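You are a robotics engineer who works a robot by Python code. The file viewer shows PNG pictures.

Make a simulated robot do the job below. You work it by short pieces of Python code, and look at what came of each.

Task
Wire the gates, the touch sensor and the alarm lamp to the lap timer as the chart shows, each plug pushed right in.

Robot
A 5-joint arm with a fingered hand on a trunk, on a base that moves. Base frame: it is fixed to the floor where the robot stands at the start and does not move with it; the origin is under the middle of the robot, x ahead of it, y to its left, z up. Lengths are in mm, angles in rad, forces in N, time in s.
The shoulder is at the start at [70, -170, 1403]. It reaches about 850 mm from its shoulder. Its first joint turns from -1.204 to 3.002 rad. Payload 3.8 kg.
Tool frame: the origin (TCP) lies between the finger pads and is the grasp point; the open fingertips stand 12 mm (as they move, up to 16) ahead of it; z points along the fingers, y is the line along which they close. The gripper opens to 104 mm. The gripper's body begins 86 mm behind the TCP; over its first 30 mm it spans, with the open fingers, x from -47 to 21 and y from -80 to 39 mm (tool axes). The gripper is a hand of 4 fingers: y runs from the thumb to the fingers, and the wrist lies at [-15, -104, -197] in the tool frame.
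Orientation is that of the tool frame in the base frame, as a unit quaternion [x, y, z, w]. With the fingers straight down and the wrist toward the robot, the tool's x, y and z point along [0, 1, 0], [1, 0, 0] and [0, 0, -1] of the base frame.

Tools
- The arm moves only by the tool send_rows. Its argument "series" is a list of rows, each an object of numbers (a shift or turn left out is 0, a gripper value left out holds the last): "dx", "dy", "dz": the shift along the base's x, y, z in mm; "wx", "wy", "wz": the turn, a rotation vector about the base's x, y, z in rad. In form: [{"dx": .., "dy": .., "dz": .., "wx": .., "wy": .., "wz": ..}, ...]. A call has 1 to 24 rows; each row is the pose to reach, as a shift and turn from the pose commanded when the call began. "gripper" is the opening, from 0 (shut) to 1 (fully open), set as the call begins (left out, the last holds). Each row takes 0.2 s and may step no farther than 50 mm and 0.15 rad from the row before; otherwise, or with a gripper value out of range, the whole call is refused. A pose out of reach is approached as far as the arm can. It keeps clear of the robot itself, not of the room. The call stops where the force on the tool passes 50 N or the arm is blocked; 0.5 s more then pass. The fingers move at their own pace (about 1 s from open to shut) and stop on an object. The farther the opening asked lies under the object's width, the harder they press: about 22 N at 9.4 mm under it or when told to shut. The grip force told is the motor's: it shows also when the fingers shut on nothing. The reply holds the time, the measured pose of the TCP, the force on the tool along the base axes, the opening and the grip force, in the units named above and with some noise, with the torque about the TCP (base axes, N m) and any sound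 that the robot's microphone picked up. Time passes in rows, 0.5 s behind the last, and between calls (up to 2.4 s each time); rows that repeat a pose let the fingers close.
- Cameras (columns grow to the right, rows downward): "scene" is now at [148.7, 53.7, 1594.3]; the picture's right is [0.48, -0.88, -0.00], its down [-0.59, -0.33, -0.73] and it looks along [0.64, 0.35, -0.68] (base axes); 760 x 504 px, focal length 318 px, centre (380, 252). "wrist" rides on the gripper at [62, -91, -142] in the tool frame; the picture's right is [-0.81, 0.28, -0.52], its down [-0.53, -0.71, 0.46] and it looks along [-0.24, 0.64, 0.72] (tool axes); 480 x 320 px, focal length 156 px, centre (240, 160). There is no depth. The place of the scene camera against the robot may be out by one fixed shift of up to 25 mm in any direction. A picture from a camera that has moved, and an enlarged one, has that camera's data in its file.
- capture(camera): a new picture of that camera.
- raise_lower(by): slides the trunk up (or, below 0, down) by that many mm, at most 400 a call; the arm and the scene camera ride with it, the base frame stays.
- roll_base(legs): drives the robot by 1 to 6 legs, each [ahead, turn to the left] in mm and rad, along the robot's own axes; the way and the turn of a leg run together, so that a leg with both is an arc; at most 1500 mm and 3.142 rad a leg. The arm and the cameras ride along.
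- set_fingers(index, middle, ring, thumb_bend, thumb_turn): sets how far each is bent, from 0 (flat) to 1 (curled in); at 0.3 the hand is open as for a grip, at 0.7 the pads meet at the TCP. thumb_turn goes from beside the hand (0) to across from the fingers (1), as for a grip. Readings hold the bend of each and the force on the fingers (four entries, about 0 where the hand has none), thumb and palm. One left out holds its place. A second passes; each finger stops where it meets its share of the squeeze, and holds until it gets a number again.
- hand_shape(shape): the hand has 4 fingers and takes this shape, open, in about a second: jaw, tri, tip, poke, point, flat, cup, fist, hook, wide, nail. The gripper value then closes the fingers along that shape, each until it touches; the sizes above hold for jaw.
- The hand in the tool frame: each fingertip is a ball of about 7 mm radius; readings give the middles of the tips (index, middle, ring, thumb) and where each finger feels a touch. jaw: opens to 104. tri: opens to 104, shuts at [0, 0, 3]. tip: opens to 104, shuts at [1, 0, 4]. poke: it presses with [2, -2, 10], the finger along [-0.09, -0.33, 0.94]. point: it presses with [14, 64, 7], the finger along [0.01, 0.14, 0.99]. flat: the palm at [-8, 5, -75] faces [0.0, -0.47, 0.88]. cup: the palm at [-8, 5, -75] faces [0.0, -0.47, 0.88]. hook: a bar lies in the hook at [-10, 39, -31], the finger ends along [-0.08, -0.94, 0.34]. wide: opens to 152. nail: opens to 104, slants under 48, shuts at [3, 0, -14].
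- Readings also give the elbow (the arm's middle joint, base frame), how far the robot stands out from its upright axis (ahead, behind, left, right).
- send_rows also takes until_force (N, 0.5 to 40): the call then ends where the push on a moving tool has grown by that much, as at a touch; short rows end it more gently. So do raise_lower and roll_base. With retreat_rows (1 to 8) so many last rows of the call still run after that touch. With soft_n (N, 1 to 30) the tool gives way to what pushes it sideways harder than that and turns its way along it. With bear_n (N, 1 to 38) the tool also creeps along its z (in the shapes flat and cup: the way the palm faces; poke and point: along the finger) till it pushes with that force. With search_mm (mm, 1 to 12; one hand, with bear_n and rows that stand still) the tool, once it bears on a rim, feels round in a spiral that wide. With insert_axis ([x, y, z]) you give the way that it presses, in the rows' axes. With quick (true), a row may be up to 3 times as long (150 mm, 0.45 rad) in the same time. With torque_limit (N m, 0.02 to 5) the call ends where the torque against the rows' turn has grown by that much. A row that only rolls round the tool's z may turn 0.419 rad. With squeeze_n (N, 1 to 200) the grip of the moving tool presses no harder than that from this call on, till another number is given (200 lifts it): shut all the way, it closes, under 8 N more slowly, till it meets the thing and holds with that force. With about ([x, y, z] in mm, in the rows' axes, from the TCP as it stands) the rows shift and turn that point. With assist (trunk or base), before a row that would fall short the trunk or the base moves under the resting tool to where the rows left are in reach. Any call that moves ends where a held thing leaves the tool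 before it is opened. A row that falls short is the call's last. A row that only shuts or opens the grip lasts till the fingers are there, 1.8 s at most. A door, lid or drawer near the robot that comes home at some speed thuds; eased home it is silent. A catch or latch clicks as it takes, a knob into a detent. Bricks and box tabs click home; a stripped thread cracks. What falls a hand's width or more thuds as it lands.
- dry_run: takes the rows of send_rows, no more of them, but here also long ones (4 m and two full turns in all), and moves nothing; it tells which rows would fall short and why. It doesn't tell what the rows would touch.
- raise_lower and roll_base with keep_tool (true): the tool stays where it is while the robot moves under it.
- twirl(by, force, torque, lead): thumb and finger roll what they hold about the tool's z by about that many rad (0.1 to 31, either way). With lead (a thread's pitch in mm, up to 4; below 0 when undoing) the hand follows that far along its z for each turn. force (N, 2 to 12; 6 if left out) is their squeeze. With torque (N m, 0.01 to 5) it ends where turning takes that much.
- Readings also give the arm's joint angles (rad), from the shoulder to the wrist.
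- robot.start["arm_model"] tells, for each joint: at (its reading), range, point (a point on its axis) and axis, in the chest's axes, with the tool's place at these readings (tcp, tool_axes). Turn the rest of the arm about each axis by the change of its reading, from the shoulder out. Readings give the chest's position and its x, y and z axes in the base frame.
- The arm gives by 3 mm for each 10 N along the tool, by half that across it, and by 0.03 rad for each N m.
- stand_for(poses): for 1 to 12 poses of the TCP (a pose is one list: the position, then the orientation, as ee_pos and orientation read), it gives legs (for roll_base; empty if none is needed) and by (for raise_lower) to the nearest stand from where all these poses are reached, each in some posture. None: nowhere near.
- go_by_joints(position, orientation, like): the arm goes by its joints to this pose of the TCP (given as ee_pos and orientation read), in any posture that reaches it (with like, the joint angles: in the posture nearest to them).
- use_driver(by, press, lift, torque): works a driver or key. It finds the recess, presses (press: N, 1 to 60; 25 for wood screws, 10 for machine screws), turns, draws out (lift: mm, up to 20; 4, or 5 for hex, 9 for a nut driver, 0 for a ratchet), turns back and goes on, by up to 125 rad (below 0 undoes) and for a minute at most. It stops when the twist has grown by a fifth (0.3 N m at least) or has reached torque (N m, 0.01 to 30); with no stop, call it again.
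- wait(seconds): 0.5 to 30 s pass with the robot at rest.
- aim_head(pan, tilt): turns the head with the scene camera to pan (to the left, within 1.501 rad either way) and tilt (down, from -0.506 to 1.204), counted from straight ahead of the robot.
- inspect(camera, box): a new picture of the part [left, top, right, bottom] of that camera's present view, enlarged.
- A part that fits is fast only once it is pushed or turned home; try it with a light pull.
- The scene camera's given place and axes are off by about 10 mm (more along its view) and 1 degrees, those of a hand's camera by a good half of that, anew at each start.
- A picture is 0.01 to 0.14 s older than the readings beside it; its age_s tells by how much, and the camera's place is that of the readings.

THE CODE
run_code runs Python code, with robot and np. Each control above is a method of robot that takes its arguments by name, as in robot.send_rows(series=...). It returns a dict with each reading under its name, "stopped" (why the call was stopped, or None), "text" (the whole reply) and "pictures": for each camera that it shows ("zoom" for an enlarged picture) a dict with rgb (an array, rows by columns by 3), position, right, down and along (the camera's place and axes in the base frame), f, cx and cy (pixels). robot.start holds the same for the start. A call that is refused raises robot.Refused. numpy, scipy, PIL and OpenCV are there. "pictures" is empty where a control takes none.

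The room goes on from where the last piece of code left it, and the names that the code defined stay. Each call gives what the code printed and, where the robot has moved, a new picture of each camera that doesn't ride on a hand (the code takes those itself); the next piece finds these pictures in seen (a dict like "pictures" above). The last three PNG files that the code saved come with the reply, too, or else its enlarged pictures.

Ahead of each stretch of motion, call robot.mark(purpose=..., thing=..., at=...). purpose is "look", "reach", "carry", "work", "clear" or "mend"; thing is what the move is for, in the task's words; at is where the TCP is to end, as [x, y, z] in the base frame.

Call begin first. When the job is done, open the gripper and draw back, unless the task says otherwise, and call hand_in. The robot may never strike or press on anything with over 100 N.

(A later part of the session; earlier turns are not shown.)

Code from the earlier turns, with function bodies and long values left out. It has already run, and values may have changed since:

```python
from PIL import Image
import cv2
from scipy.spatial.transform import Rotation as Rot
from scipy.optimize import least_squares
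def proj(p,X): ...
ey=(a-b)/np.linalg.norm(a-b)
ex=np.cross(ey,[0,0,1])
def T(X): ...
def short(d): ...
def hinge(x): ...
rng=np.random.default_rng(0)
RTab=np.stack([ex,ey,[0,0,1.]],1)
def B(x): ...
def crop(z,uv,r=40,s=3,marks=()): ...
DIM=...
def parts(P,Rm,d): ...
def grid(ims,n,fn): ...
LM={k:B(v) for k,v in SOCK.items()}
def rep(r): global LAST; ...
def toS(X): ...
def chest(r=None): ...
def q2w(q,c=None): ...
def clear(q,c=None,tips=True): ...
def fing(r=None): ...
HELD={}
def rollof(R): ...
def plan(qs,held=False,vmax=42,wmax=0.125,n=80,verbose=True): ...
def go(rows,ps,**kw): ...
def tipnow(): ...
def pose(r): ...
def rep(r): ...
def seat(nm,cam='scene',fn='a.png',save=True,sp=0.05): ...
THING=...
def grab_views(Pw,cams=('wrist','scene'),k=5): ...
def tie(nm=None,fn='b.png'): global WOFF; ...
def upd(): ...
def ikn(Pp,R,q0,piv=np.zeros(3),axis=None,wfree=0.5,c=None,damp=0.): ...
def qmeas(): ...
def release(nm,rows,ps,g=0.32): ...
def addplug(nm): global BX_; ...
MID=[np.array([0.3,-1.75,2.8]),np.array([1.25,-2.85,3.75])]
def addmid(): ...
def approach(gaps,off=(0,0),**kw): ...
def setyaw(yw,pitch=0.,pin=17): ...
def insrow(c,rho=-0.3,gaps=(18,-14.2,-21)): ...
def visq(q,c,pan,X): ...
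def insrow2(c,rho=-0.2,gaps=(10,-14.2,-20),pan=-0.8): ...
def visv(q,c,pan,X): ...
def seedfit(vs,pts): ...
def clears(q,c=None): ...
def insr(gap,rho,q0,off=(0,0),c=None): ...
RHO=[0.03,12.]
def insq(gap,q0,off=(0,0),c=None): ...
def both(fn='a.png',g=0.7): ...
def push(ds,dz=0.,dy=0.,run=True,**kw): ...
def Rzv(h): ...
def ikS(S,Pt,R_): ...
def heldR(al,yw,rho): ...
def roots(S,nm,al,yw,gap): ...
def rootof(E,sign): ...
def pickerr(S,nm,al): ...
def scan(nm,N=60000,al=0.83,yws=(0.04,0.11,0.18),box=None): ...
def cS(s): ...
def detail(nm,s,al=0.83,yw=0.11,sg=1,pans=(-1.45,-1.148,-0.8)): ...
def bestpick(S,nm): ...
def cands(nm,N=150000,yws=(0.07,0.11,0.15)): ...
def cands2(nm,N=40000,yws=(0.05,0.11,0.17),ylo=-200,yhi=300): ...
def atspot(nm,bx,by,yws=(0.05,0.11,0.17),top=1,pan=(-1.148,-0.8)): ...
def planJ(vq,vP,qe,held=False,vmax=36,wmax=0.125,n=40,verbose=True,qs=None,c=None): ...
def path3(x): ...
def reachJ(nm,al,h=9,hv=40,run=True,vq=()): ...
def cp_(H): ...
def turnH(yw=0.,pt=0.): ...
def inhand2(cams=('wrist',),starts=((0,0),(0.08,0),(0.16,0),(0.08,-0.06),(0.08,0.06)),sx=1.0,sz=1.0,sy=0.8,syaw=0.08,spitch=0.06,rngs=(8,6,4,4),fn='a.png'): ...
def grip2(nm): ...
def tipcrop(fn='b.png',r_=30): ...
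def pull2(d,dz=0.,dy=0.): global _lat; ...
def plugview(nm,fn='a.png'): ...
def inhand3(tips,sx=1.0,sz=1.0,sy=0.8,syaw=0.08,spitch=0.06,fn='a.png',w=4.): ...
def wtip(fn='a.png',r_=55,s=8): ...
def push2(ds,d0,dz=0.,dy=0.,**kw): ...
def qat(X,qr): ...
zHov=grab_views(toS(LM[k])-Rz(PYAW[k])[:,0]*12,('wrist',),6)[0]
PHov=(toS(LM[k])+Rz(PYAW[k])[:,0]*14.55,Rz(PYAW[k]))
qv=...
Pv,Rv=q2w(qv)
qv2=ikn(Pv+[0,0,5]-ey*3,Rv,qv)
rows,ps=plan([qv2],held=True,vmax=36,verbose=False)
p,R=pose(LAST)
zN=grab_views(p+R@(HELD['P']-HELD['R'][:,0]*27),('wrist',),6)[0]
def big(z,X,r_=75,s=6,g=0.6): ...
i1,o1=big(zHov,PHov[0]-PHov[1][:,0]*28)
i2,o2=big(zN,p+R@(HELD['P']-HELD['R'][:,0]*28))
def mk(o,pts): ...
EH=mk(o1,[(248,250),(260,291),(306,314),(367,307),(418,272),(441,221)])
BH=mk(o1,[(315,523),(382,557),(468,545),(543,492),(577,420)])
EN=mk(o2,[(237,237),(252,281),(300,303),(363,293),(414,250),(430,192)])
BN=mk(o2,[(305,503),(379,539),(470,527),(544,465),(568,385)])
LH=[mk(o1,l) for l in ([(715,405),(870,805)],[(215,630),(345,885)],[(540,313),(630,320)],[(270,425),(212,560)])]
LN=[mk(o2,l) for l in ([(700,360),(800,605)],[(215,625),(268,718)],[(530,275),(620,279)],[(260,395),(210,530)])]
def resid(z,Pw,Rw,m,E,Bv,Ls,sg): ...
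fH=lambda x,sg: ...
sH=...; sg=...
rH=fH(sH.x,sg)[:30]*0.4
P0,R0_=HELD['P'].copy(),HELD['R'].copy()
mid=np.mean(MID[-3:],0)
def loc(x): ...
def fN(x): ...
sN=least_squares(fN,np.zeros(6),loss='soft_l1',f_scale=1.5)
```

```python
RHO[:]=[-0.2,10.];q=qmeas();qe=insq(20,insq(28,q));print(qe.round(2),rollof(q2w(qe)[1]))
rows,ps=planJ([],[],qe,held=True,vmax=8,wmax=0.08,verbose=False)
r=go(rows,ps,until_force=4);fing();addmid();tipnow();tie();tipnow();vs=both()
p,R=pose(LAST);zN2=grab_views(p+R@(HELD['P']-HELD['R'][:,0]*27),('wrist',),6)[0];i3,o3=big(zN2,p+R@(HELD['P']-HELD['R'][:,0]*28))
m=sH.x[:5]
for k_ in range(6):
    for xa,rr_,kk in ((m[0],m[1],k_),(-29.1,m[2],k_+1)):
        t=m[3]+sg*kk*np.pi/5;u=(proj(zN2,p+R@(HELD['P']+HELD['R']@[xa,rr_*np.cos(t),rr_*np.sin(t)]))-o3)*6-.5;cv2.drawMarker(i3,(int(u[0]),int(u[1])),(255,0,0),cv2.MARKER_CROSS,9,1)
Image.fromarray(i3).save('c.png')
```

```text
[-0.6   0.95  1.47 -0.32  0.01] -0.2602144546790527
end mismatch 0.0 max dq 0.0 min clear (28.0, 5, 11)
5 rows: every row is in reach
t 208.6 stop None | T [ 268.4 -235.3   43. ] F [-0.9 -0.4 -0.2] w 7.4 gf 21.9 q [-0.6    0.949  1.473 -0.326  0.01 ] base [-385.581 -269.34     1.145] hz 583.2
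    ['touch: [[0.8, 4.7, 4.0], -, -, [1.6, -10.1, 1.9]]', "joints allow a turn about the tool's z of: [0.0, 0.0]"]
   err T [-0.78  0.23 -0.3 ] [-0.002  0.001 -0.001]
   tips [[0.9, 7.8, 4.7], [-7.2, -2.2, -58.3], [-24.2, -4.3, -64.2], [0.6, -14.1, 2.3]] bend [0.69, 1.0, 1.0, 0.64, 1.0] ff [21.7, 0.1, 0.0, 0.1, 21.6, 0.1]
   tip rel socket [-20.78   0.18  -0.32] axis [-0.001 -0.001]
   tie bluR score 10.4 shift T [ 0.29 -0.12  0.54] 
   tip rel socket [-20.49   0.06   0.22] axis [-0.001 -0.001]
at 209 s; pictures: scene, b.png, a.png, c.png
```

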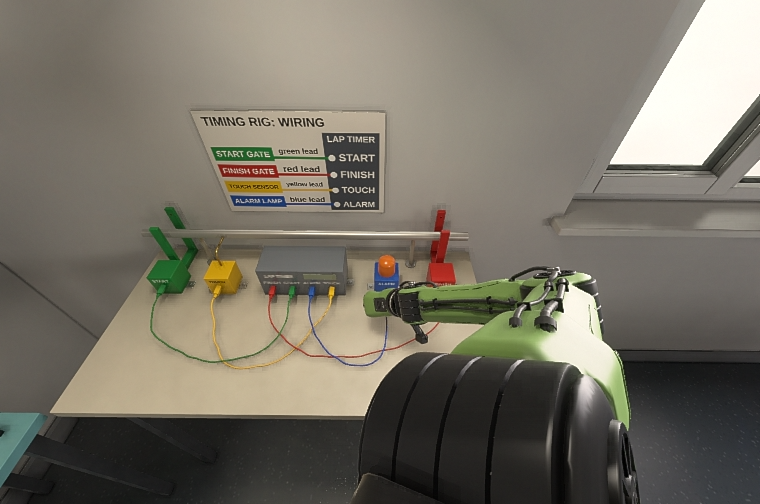

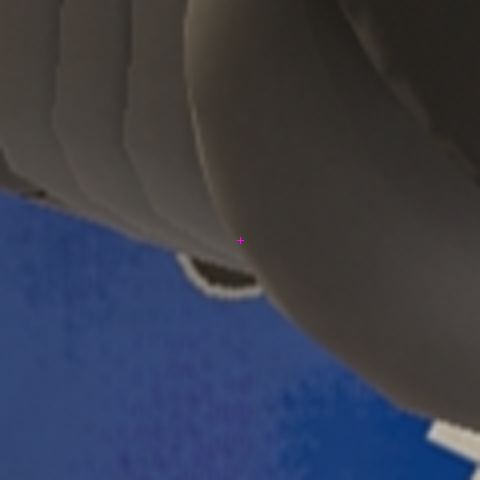

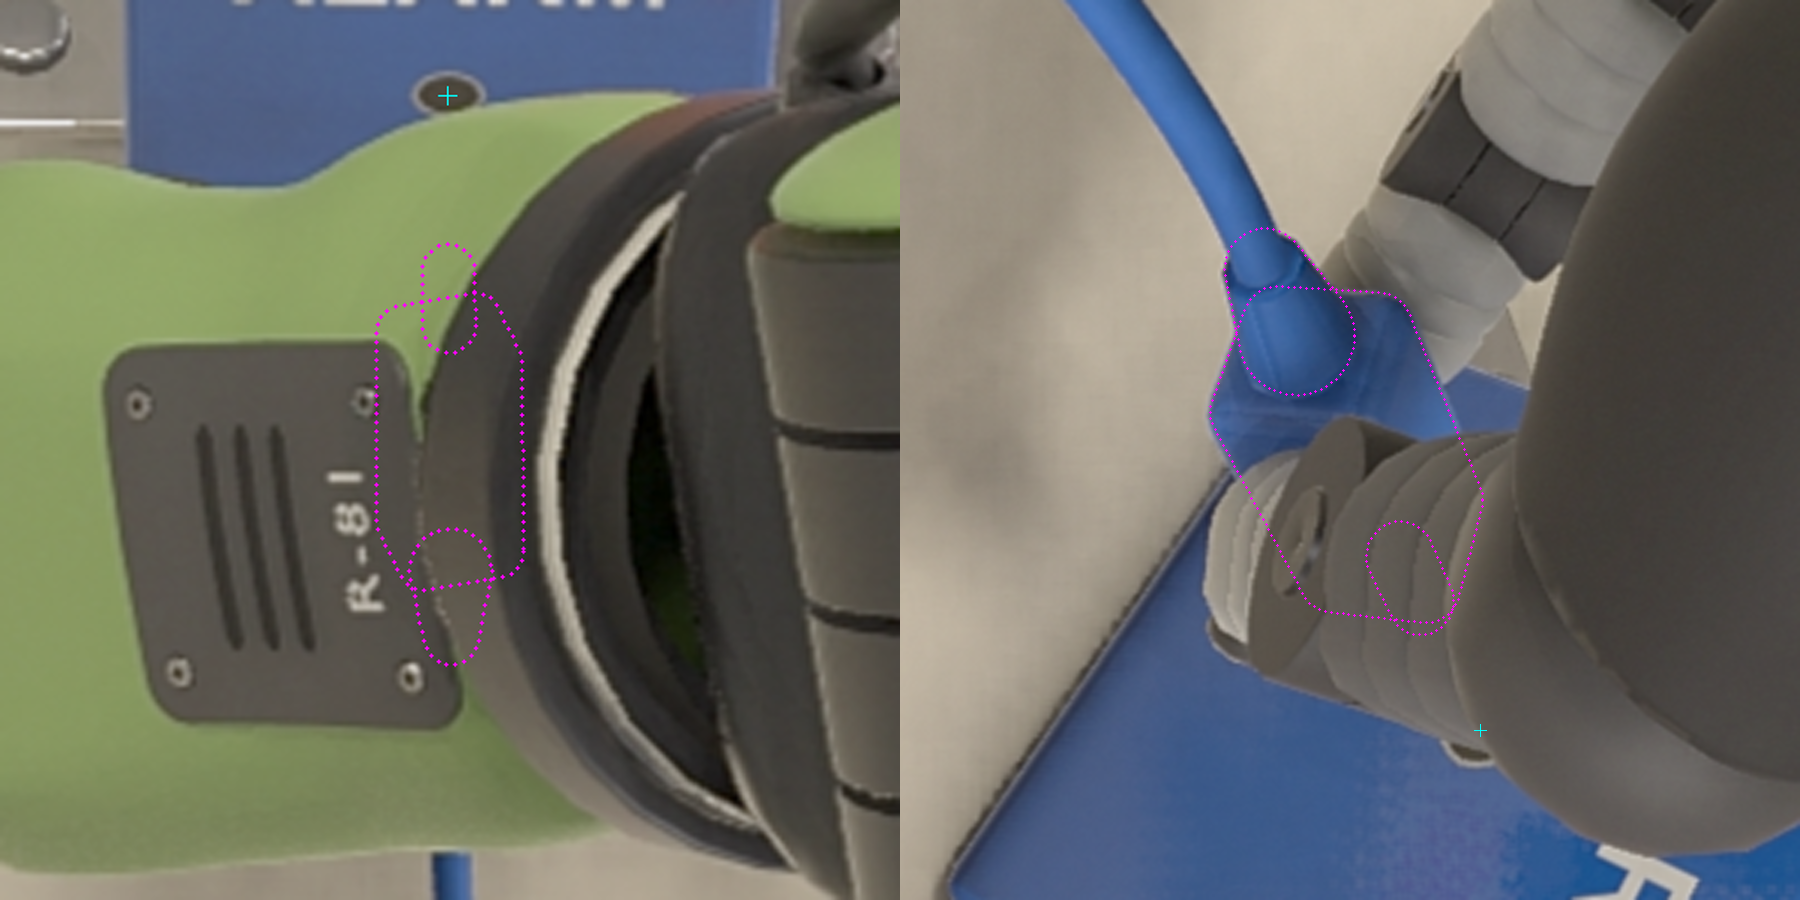

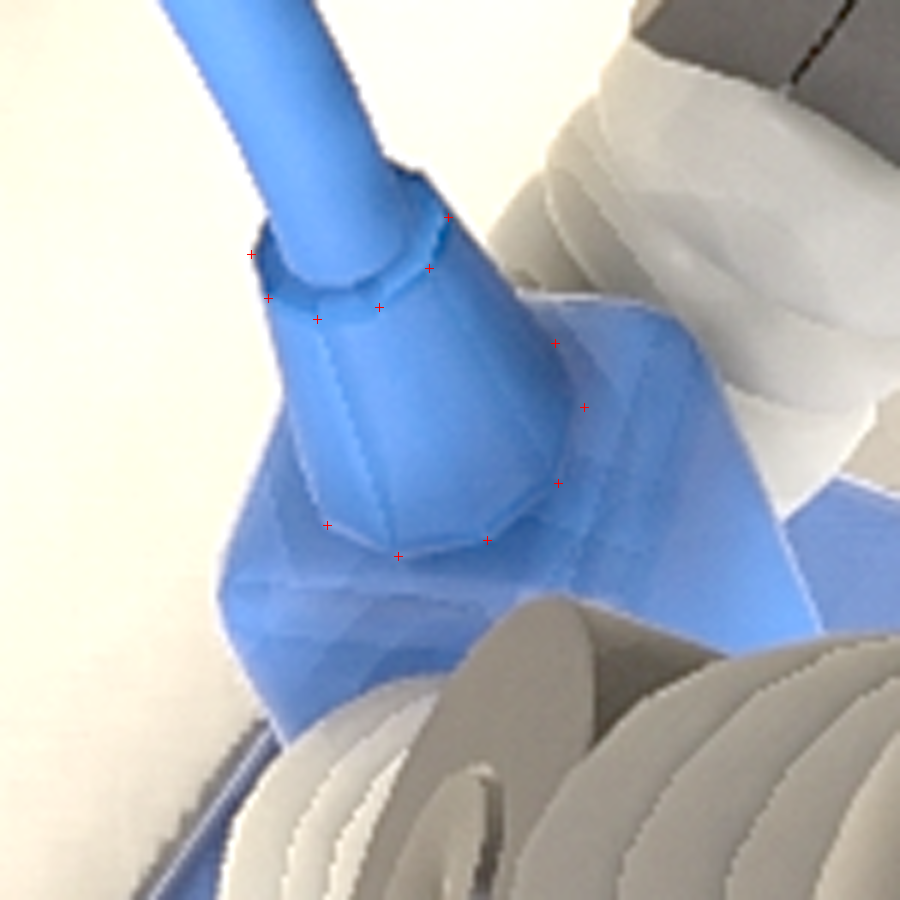

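```python
robot.mark(purpose='work',thing=THING['bluR'],at=(toS(LM['bluR'])-ex*22).tolist());RHO[:]=[-0.22,14.]
t=approach([15,10,6,3.5,1.7,0,-1.5,-3,-4.6,-6.3,-8],off=(0,0),until_force=5);vs=both()
```

```text
t 211.4 stop stopped in row 11: the force on the tool changed by as much as was asked; the commanded pose now lies on the row's line, as far along as the tool got | T [ 292.8 -235.1   43.2] F [-0.2 -0.   1. ] w 7.4 gf 21.9 q [-0.557  0.951  1.351 -0.171  0.042] base [-387.117 -269.112    1.145] hz 583.0
    ['touch: [[1.1, 4.1, 4.0], -, -, [1.7, -9.7, 2.1]]', "joints allow a turn about the tool's z of: [0.0, 0.0]", "stopped in row 11: the force on the tool changed by as much as was asked; the commanded pose now lies on the row's line, as far along as the tool got"]
   err T [-4.31  0.75 -0.39] [-0.009  0.002 -0.001]
   tips [[0.9, 7.8, 4.7], [-7.2, -2.2, -58.3], [-24.2, -4.3, -64.2], [0.6, -14.1, 2.3]] bend [0.69, 1.0, 1.0, 0.64, 1.0] ff [21.9, 0.0, 0.1, 0.0, 21.5, 0.1]
   tip rel socket [ 3.68  0.69 -0.41] axis [-0.001 -0.002]
at 211 s; pictures: scene, a.png
```

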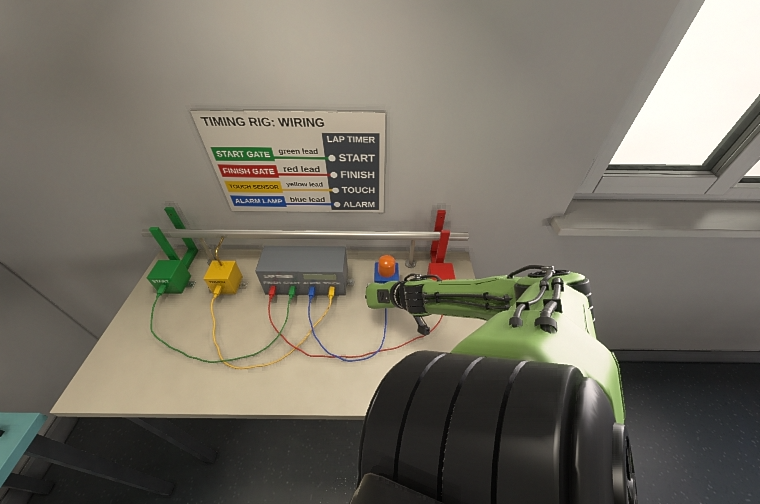

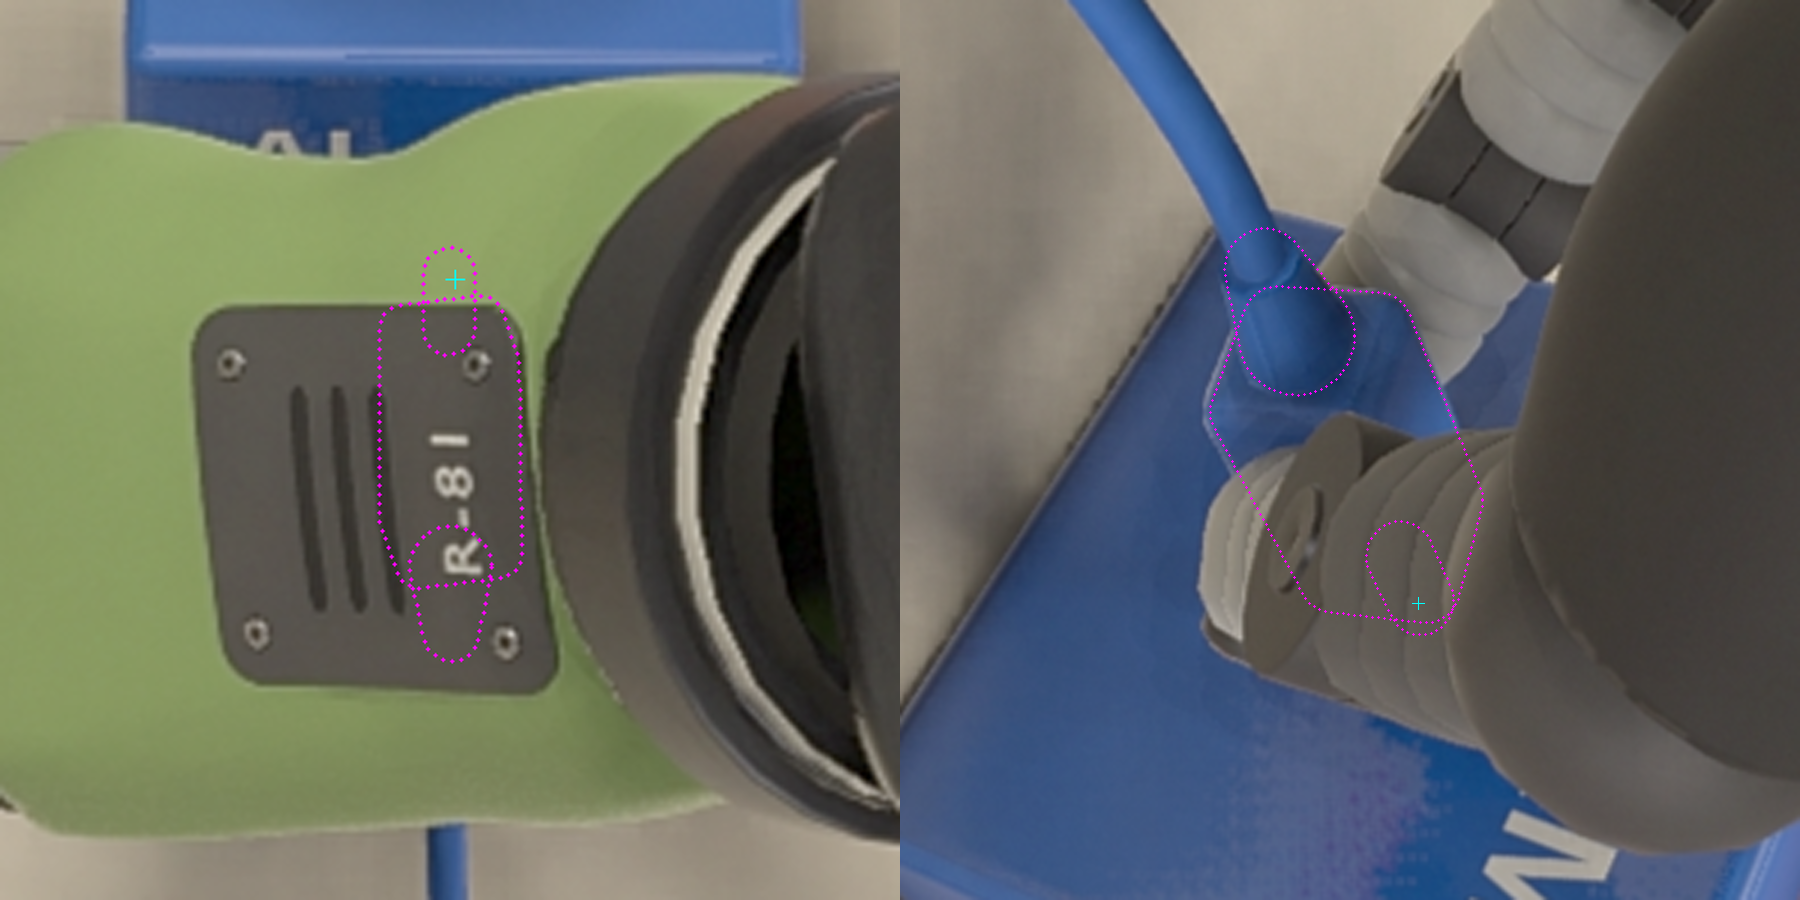

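```python
RHO[1]=18.
t=push2([2.3,4.6,6.9,9.2,11.5,13.5,15.2,16.4],2,dz=1.3,dy=-1.6,until_force=21)
```

```text
t 213.3 stop None | T [ 301.4 -235.8   44.5] F [-18.7   0.   -0.6] w 7.2 gf 21.6 q [-0.531  0.948  1.276 -0.07   0.056] base [-391.647 -269.006    1.145] hz 584.5
    ['touch: [[1.3, 4.9, 3.8], -, -, [3.5, -9.4, 1.8]]', "joints allow a turn about the tool's z of: [0.0, 0.0]", 'heard: snap']
   tips [[0.9, 7.8, 4.7], [-7.2, -2.2, -58.3], [-24.2, -4.3, -64.2], [4.1, -14.5, 2.0]] bend [0.68, 1.0, 1.0, 0.64, 1.0] ff [23.0, 0.0, 0.1, 0.0, 23.8, 0.0]
   tip rel socket [12.29  0.4   0.61] axis [ 0.004 -0.003]
at 213 s; pictures: scene
```

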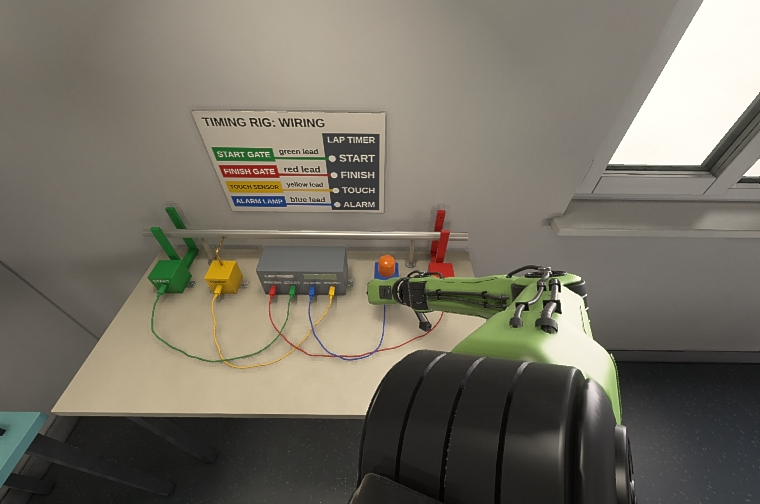

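```python
pull2(11.4,dz=-1.2,dy=1.3)
q0=qmeas();P,R=q2w(q0);print((RTab.T@R[:,2]).round(2),(RTab.T@R[:,1]).round(2))
res=[]
for X_ in ([170,-250,130],[140,-240,140],[120,-220,150],[150,-200,150]):
    X=B(X_);qe=least_squares(lambda q:np.r_[q2w(q)[0]-X,6*(q-np.array([-0.65,1.0,1.9,-0.8,0.1]))],[-0.65,1.0,1.9,-0.8,0.1]).x;Pe,Re=q2w(qe)
    print(X_,qe.round(2),(RTab.T@Re[:,2]).round(2),[visq(qe,chest(),-1.148,toS(LM[n])-ex*30)[0] for n in ('yelR','bluR','redR')])
```

```text
t 214.5 stop None | T [ 299.5 -236.1   43.9] F [0.3 1.8 1.6] w 7.0 gf 21.9 q [-0.545  0.951  1.316 -0.131  0.044] base [-387.486 -269.715    1.145] hz 583.7
    ['mean force: [-0.34, 1.31, 0.9]', 'touch: [[1.5, 5.3, 3.9], -, -, [1.7, -8.8, 1.6]]', "joints allow a turn about the tool's z of: [0.0, 0.0]"]
   tips [[0.9, 7.8, 4.7], [-7.2, -2.2, -58.3], [-24.2, -4.3, -64.2], [2.1, -14.3, 3.6]] bend [0.68, 1.0, 1.0, 0.64, 1.0] ff [21.7, 0.1, 0.0, 0.0, 20.3, 0.0]
   tip rel socket [10.38 -0.14  0.35] axis [0.001 0.004]
   mean force T [0.2 1.3 0.9]
[ 0.7  -0.13 -0.71] [ 0.01  0.99 -0.16]
[170, -250, 130] [-0.83  1.14  2.09 -1.1   0.07] [ 0.72 -0.43 -0.54] [37.0, 0.4, -30.0]
[140, -240, 140] [-0.86  1.14  2.2  -1.15  0.07] [ 0.72 -0.39 -0.57] [37.0, 12.3, -24.0]
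[120, -220, 150] [-0.86  1.14  2.27 -1.15  0.07] [ 0.72 -0.34 -0.61] [37.0, 12.4, -23.2]
[150, -200, 150] [-0.79  1.15  2.19 -1.08  0.07] [ 0.74 -0.3  -0.61] [31.7, -5.5, -37.4]
at 215 s; pictures: scene
```

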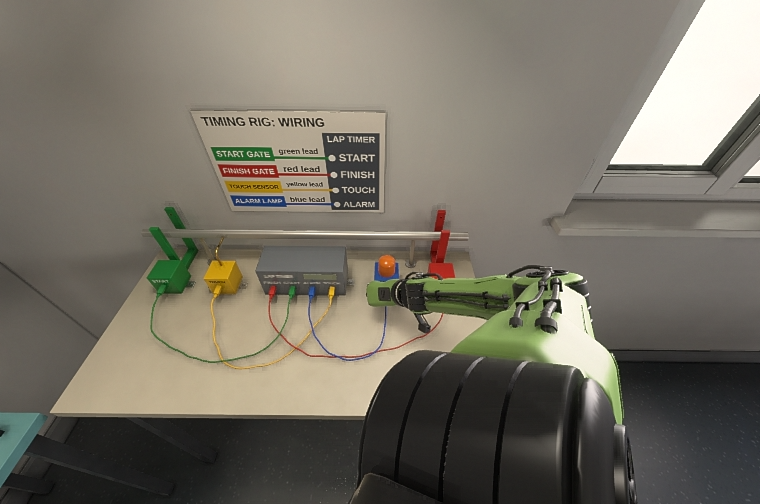

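```python
q=qmeas();st=q2w(q);t=push([-1.2,-2.0,-2.0,-2.0],dz=0.2,dy=0.4);print('   mean force T',(RTab.T@np.array(LAST['mean force'])).round(1))
q0=qmeas();c0=chest()
def f(q):
    P,R=q2w(q);t_=T(P);v=np.concatenate([visv(q,c0,-1.148,toS(LM[n])-ex*u) for n in ('bluR','redR') for u in (0,35)])
    return np.r_[hinge(12-v)/2,(q-q0)/0.5,hinge(120-t_[2])/5,hinge(t_[0]-170)/10,hinge(q[2]-2.25)/0.02,hinge(-0.95-q[0])/0.02,hinge(-1.75-q[3])/0.02,hinge(q[1]-1.2)/0.02]
ss=sorted((least_squares(f,np.array([-0.8,1.0,2.1,-1.3,0.6])+rng.normal(0,0.2,5),max_nfev=40) for k in range(6)),key=lambda s:s.cost)
for s in ss[:4]: P,R=q2w(s.x);print(round(s.cost,1),s.x.round(2),T(P).round(),(RTab.T@R[:,2]).round(2),clear(s.x))
qe=ss[0].x
```

```text
t 215.4 stop None | T [ 298.7 -235.8   42.1] F [ 5.4 -0.1  0.5] w 6.9 gf 21.7 q [-0.546  0.951  1.328 -0.147  0.037] base [-385.308 -270.221    1.145] hz 583.7
    ['mean force: [4.99, 2.6, 0.88]', 'touch: [[1.2, 4.5, 4.1], -, -, [1.9, -9.2, 1.7]]', "joints allow a turn about the tool's z of: [0.0, 0.0]"]
   tips [[0.9, 7.8, 4.7], [-7.2, -2.2, -58.3], [-24.2, -4.3, -64.2], [2.3, -14.5, 1.7]] bend [0.68, 1.0, 1.0, 0.64, 1.0] ff [20.8, 0.0, 0.0, 0.0, 20.1, 0.1]
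   tip rel socket [ 9.62  0.09 -1.4 ] axis [0.002 0.003]
   mean force T [5.6 0.4 0.9]
16.7 [-0.61  0.84  2.11 -0.77  0.31] [  99. -105.  120.] [ 0.46 -0.02 -0.89] (106.6, 9, 11)
18.2 [-0.95  0.92  1.53 -1.43  0.07] [ 171. -593.  120.] [ 0.29 -0.95  0.1 ] (70.8, 1, 11)
19.6 [-0.95  0.97  1.7  -1.54  0.59] [ 163. -532.  120.] [ 0.14 -0.98 -0.15] (88.9, 4, 11)
60.4 [-0.45  1.03  1.03  1.23  1.39] [ 182. -139.  202.] [-0.4   0.72 -0.56] (97.4, 12, 8)
at 215 s; pictures: scene
```

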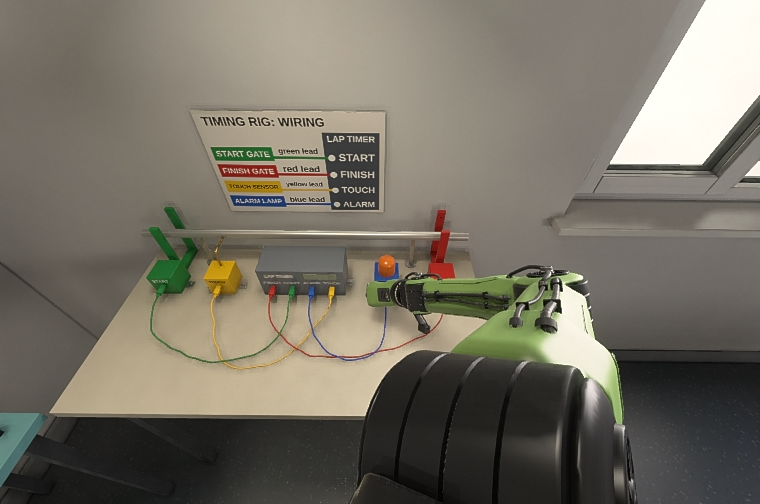

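```python
X=B([95,-150,125]);qe=least_squares(lambda q:np.r_[q2w(q)[0]-X,8*(q-np.array([-0.63,0.84,2.1,-0.8,0.25]))],qe).x;print(qe.round(2),[visq(qe,c0,-1.148,toS(LM[n])-ex*30)[0] for n in ('yelR','bluR','redR')])
q0=qmeas();P,R=q2w(q0);q1=ikn(P-R[:,2]*25+[0,0,12],R,q0)
rows,ps=planJ([q1],[P-R[:,2]*30+[0,0,18],P-R[:,2]*110+[0,0,5]],qe,vmax=34)
if 'every row is in reach' in short(robot.dry_run(series=rows)):
    r=release('bluR',rows,ps,g=0.4);fing();addplug('bluR')
```

```text
[-0.72  0.94  2.19 -0.9   0.23] [37.0, 16.7, 2.9]
   [ 299. -236.   42.] (10.3, 9, 3)  [-0.54  0.94  1.32 -0.14  0.02] z [ 0.7  -0.13 -0.71] y [ 0.01  0.98 -0.17]
   [ 289. -234.   57.] (20.2, 9, 3)  [-0.61  1.01  1.42 -0.22  0.11] z [ 0.68 -0.14 -0.72] y [ 0.01  0.98 -0.19]
   [ 275. -231.   72.] (33.9, 9, 3)  [-0.69  1.09  1.54 -0.3   0.22] z [ 0.65 -0.16 -0.74] y [ 0.01  0.98 -0.21]
   [ 257. -225.   87.] (53.7, 9, 3)  [-0.77  1.18  1.65 -0.4   0.34] z [ 0.63 -0.19 -0.76] y [ 0.01  0.97 -0.24]
   [ 234. -217.   99.] (78.6, 5, 3)  [-0.83  1.25  1.77 -0.51  0.44] z [ 0.6  -0.22 -0.77] y [ 0.03  0.97 -0.26]
   [ 206. -206.  110.] (94.6, 5, 11)  [-0.86  1.29  1.9  -0.63  0.51] z [ 0.58 -0.24 -0.78] y [ 0.05  0.96 -0.26]
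   [ 172. -190.  118.] (103.1, 5, 11)  [-0.85  1.26  2.01 -0.72  0.51] z [ 0.56 -0.22 -0.8 ] y [ 0.05  0.97 -0.24]
   [ 132. -170.  124.] (108.9, 5, 11)  [-0.8   1.13  2.12 -0.81  0.41] z [ 0.54 -0.18 -0.82] y [ 0.04  0.98 -0.19]
   [  95. -150.  125.] (110.9, 5, 11)  [-0.72  0.94  2.19 -0.9   0.23] z [ 0.53 -0.15 -0.83] y [ 0.05  0.99 -0.15]
end mismatch 0.0 max dq 0.06 min clear (15.8, 9, 3)
9 rows: every row is in reach
t 220.1 stop None | T [  94.2 -149.6  125.6] F [-0.5 -0.1 -1.2] w 42.8 gf 0.0 q [-0.721  0.946  2.199 -0.908  0.243] base [-387.052 -269.467    1.145] hz 583.2
    ["joints allow a turn about the tool's z of: [0.0, 0.0]"]
   err T [-0.82  0.39  0.65] [-0.001  0.     0.001]
   tips [[0.1, 27.8, 4.4], [-9.3, -4.0, -48.6], [-25.6, -6.9, -56.1], [0.3, -28.8, 2.6]] bend [0.54, 0.93, 0.95, 0.53, 1.0] ff [0.0, 0.0, 0.1, 0.0, 0.1, 0.0]
at 220 s; pictures: scene
```

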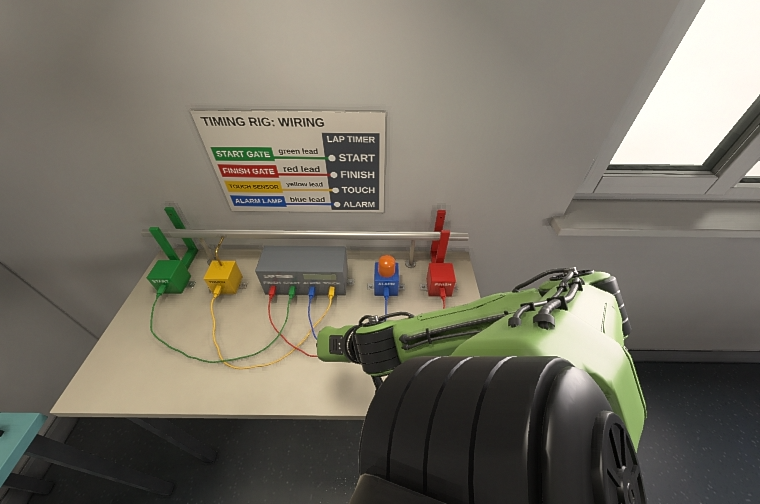

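```python
ims=[]
for n in ('grnL','yelL','redL','grnR','bluL','yelR','bluR','redR'):
    try: ims.append(cv2.resize(seat(n,save=False),(480,480),interpolation=cv2.INTER_AREA))
    except Exception as e: print(n,e)
grid(ims,4,'a.png')
ims=[]
for n in ('grnL','yelL','redL','grnR','bluL','yelR','bluR','redR'):
    X=toS(LM[n])-ex*12;z=grab_views(X,('scene',),6)[0];ims.append(crop(dict(z,rgb=(255*(z['rgb']/255.)**0.75).astype(np.uint8)),proj(z,X),80,3))
grid(ims,4,'b.png')
z=robot.capture(camera='wrist')['pictures']['wrist'];Image.fromarray(z['rgb']).resize((1440,960)).save('c.png')
```

```text
grnL gap -0.66 y,z [-0.02 -0.  ] roll,pitch,yaw [0.477 0.005 0.014] 0.31 46
yelL gap -0.40 y,z [-0. -0.] roll,pitch,yaw [ 0.354 -0.004 -0.001] 0.12 34
redL gap -0.61 y,z [-0.07 -0.  ] roll,pitch,yaw [-0.103 -0.017  0.008] 0.33 65
grnR gap -0.21 y,z [-0.08 -0.  ] roll,pitch,yaw [-0.108 -0.011  0.005] 0.27 65
bluL gap 0.41 y,z [-0.01  0.  ] roll,pitch,yaw [-0.2   -0.03   0.006] 0.29 63
yelR gap -0.99 y,z [-0.01 -0.  ] roll,pitch,yaw [ 0.436 -0.036  0.017] 0.27 59
bluR gap -2.64 y,z [ 0.06 -0.  ] roll,pitch,yaw [-0.047 -0.015 -0.023] 0.29 50
redR gap -0.12 y,z [ 0.04 -0.  ] roll,pitch,yaw [-0.238 -0.034 -0.004] 0.28 47
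at 220 s; pictures: a.png, b.png, c.png
```

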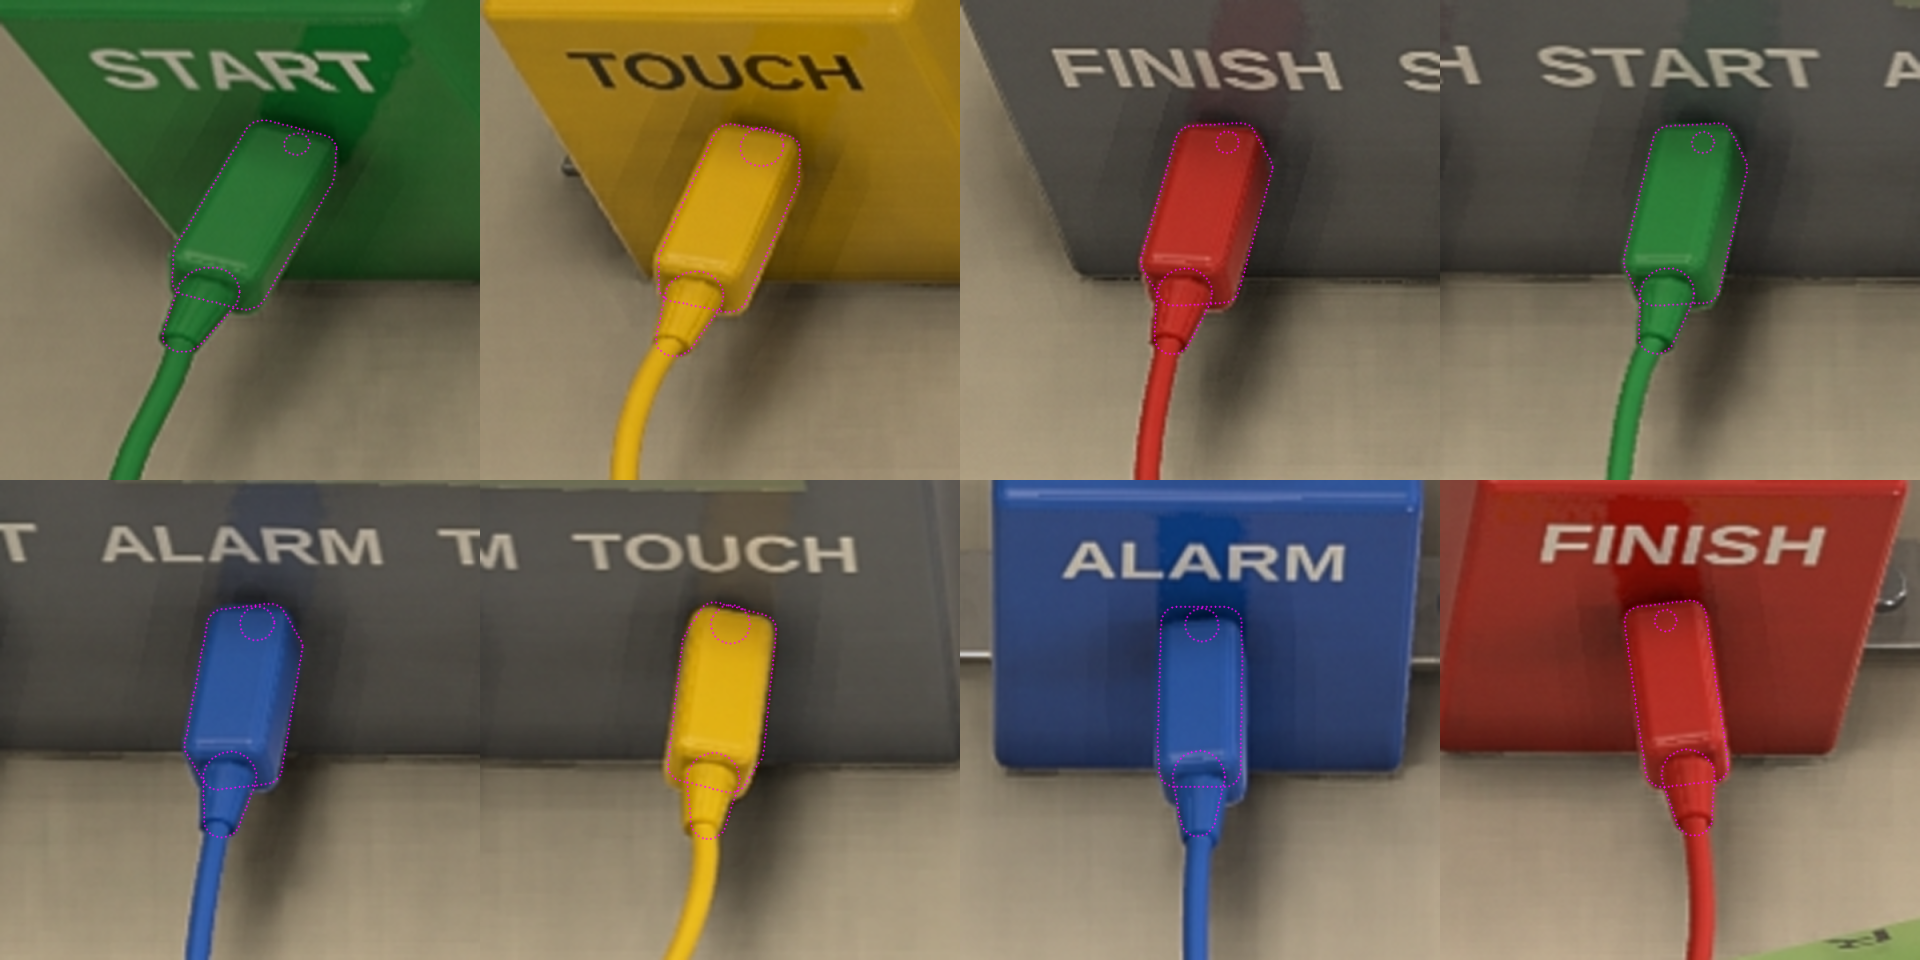

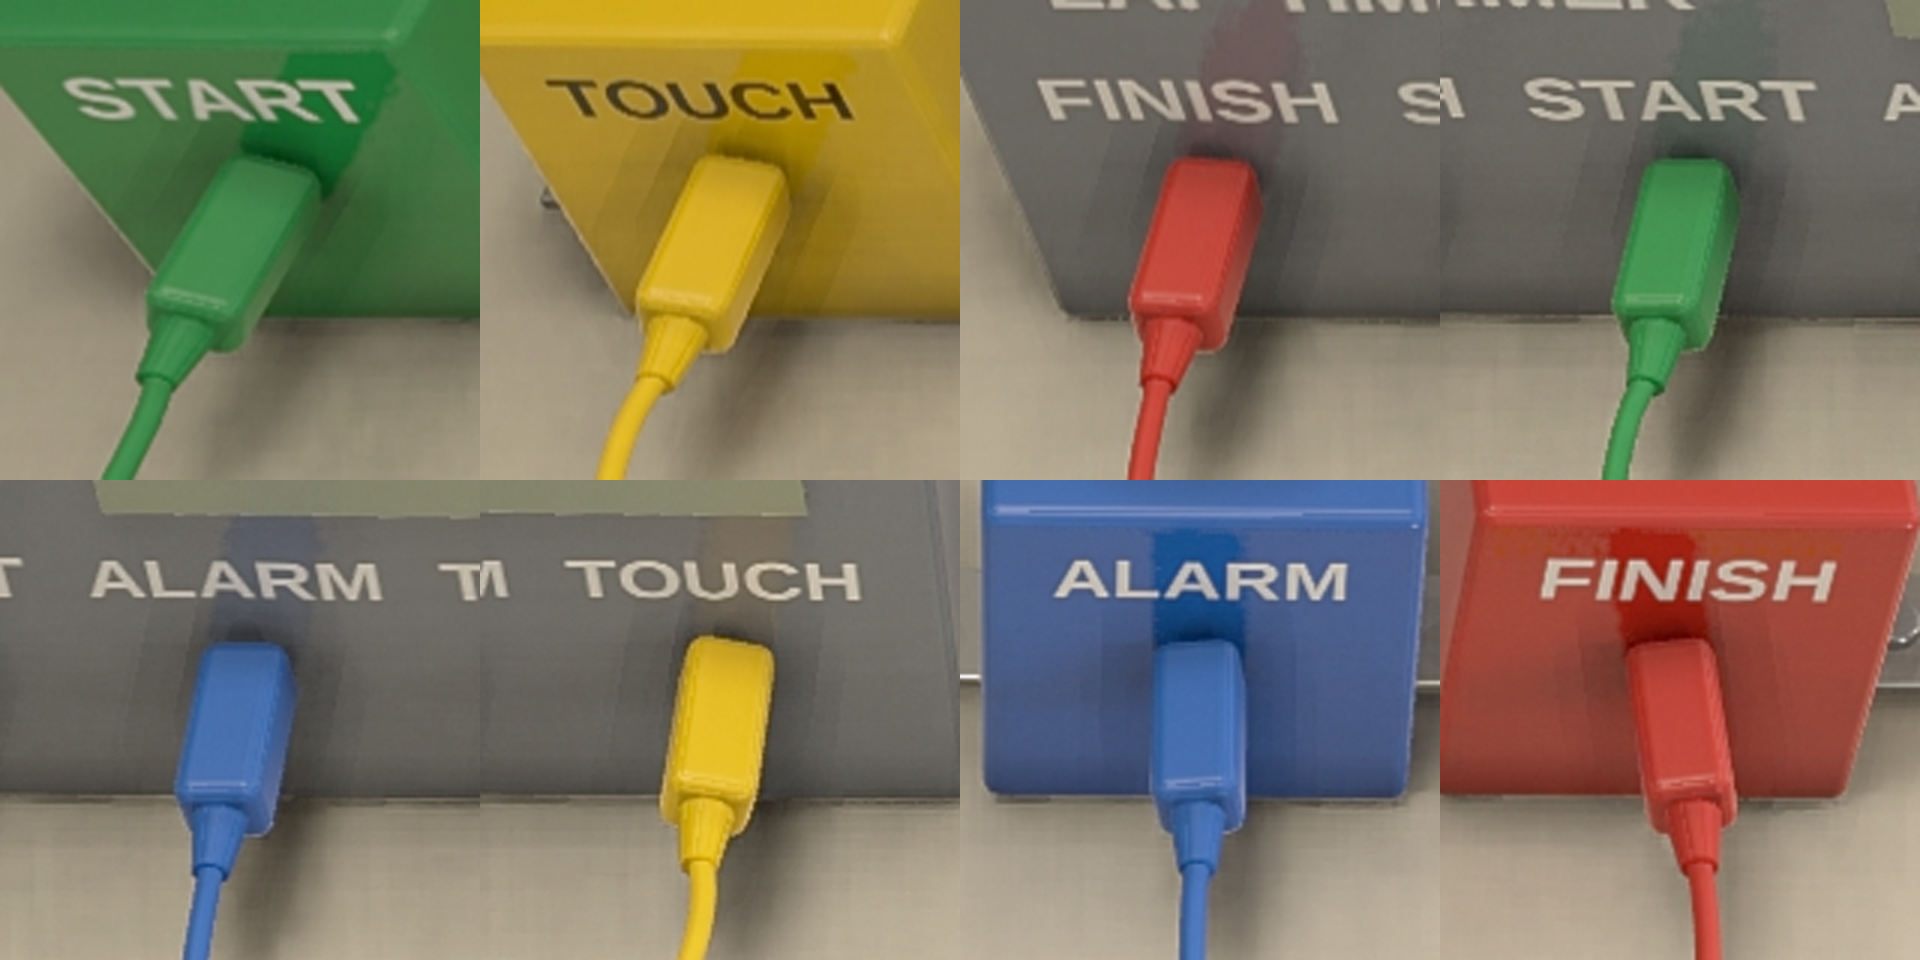

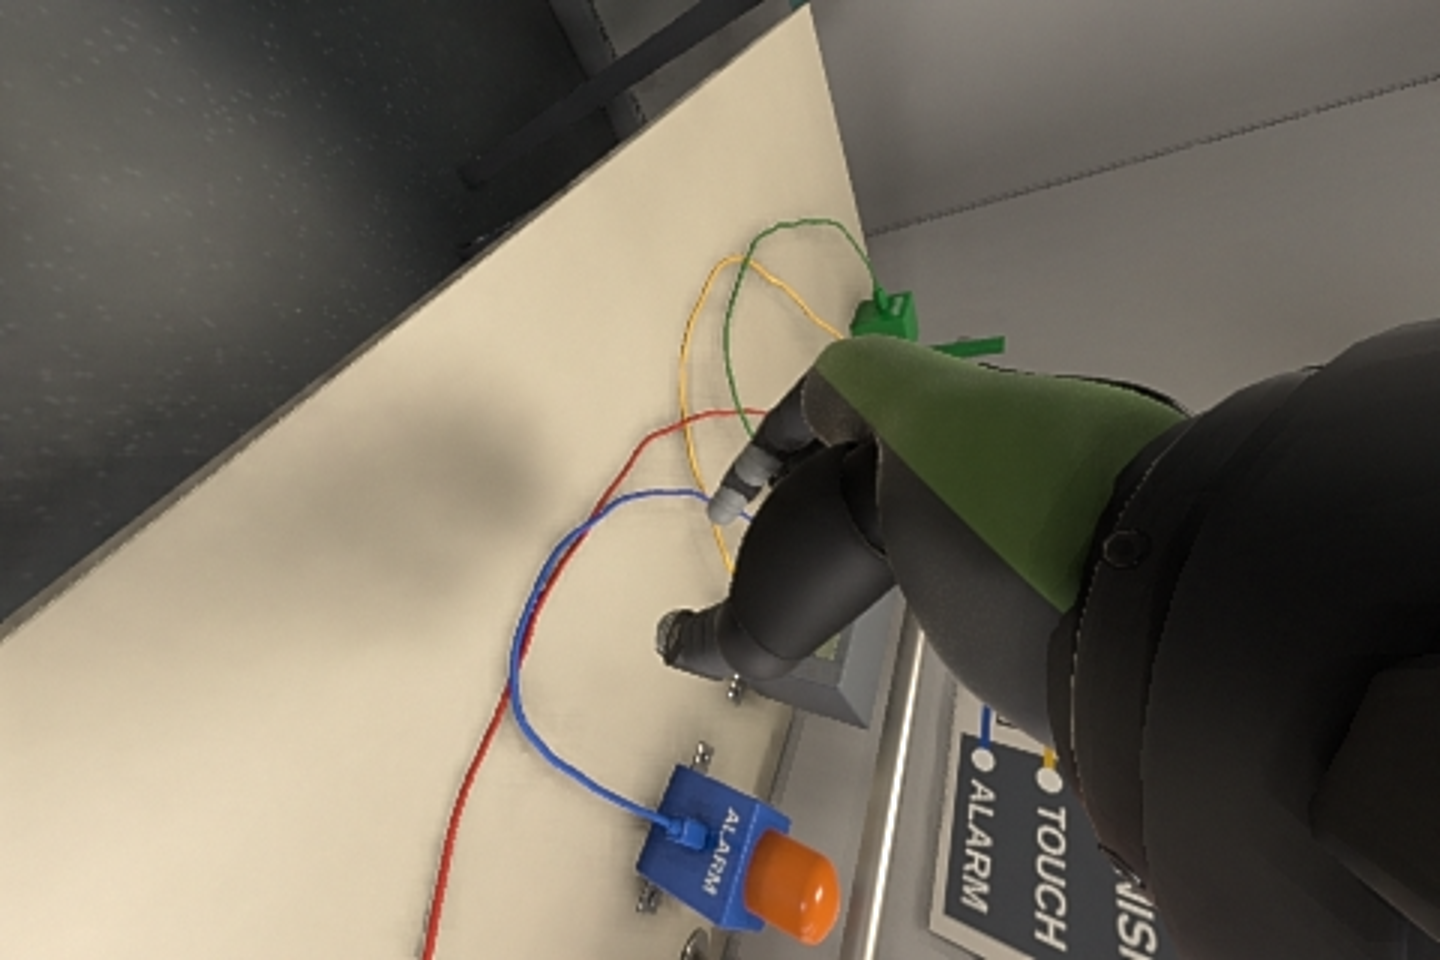

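```python
robot.mark(purpose='clear',thing=THING['bluR'],at=pose(LAST)[0].tolist())
r=rep(robot.send_rows(series=[{'dz':0.}],gripper=1.0));fing()
z=robot.inspect(camera='scene',box=[135,95,485,385])['pictures']['zoom'];Image.fromarray(cv2.resize(z['rgb'],None,fx=2,fy=2,interpolation=cv2.INTER_CUBIC)).save('a.png')
```

```text
t 225.2 stop None | T [  94.4 -149.1  125.3] F [ 0.6  0.1 -0.2] w 95.2 gf 0.2 q [-0.719  0.944  2.197 -0.904  0.241] base [-387.407 -269.531    1.145] hz 583.2
    ['mean force: [0.03, -0.03, 0.09]', "joints allow a turn about the tool's z of: [0.0, 0.0]"]
   tips [[0.4, 57.1, 3.0], [-9.3, -4.0, -48.6], [-25.6, -6.9, -56.1], [0.0, -59.0, 0.7]] bend [0.31, 0.93, 0.95, 0.35, 0.98] ff [0.1, 0.0, 0.0, 0.0, 0.0, 0.0]
at 225 s; pictures: scene, a.png
```

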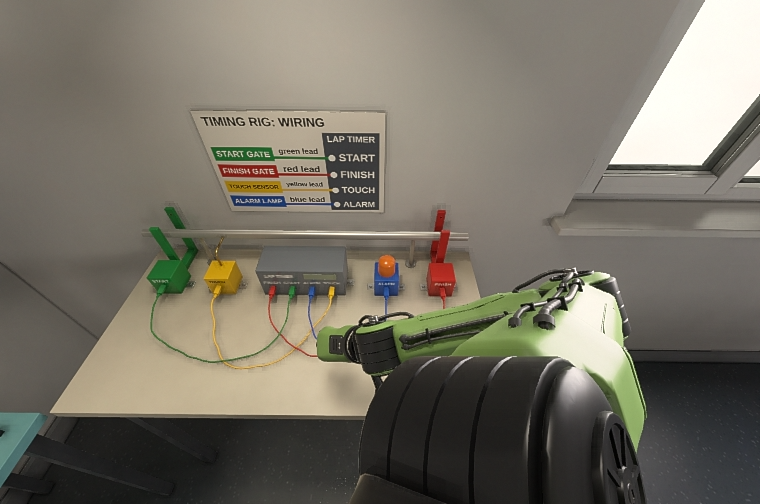

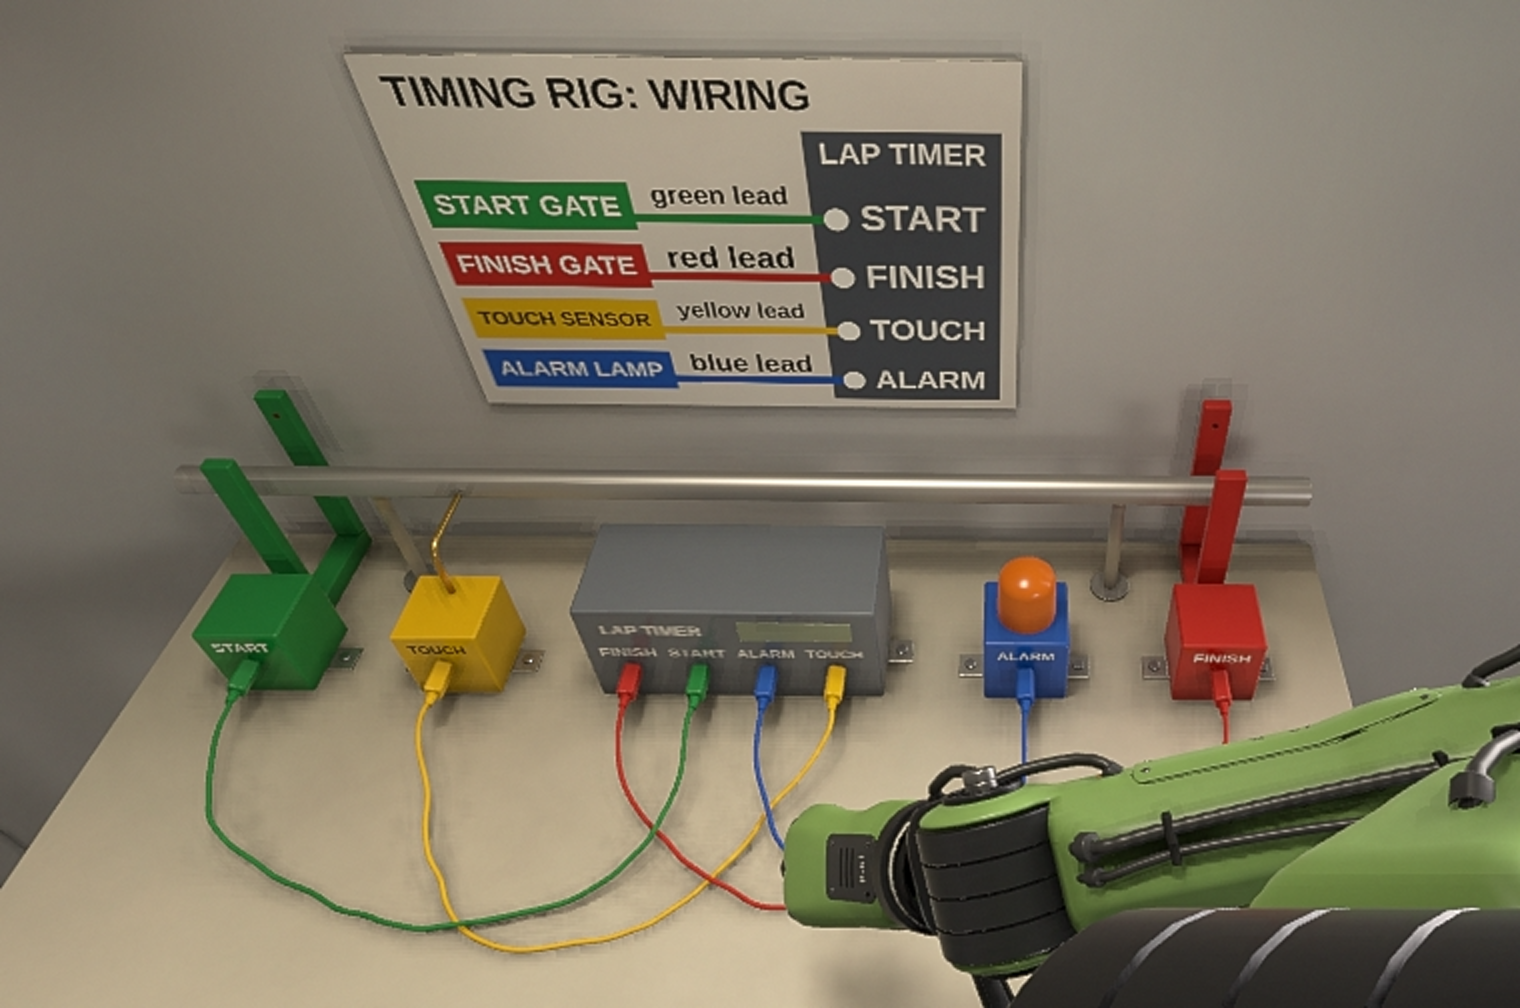

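Request:
hand_in()

```text
Handed in.
```

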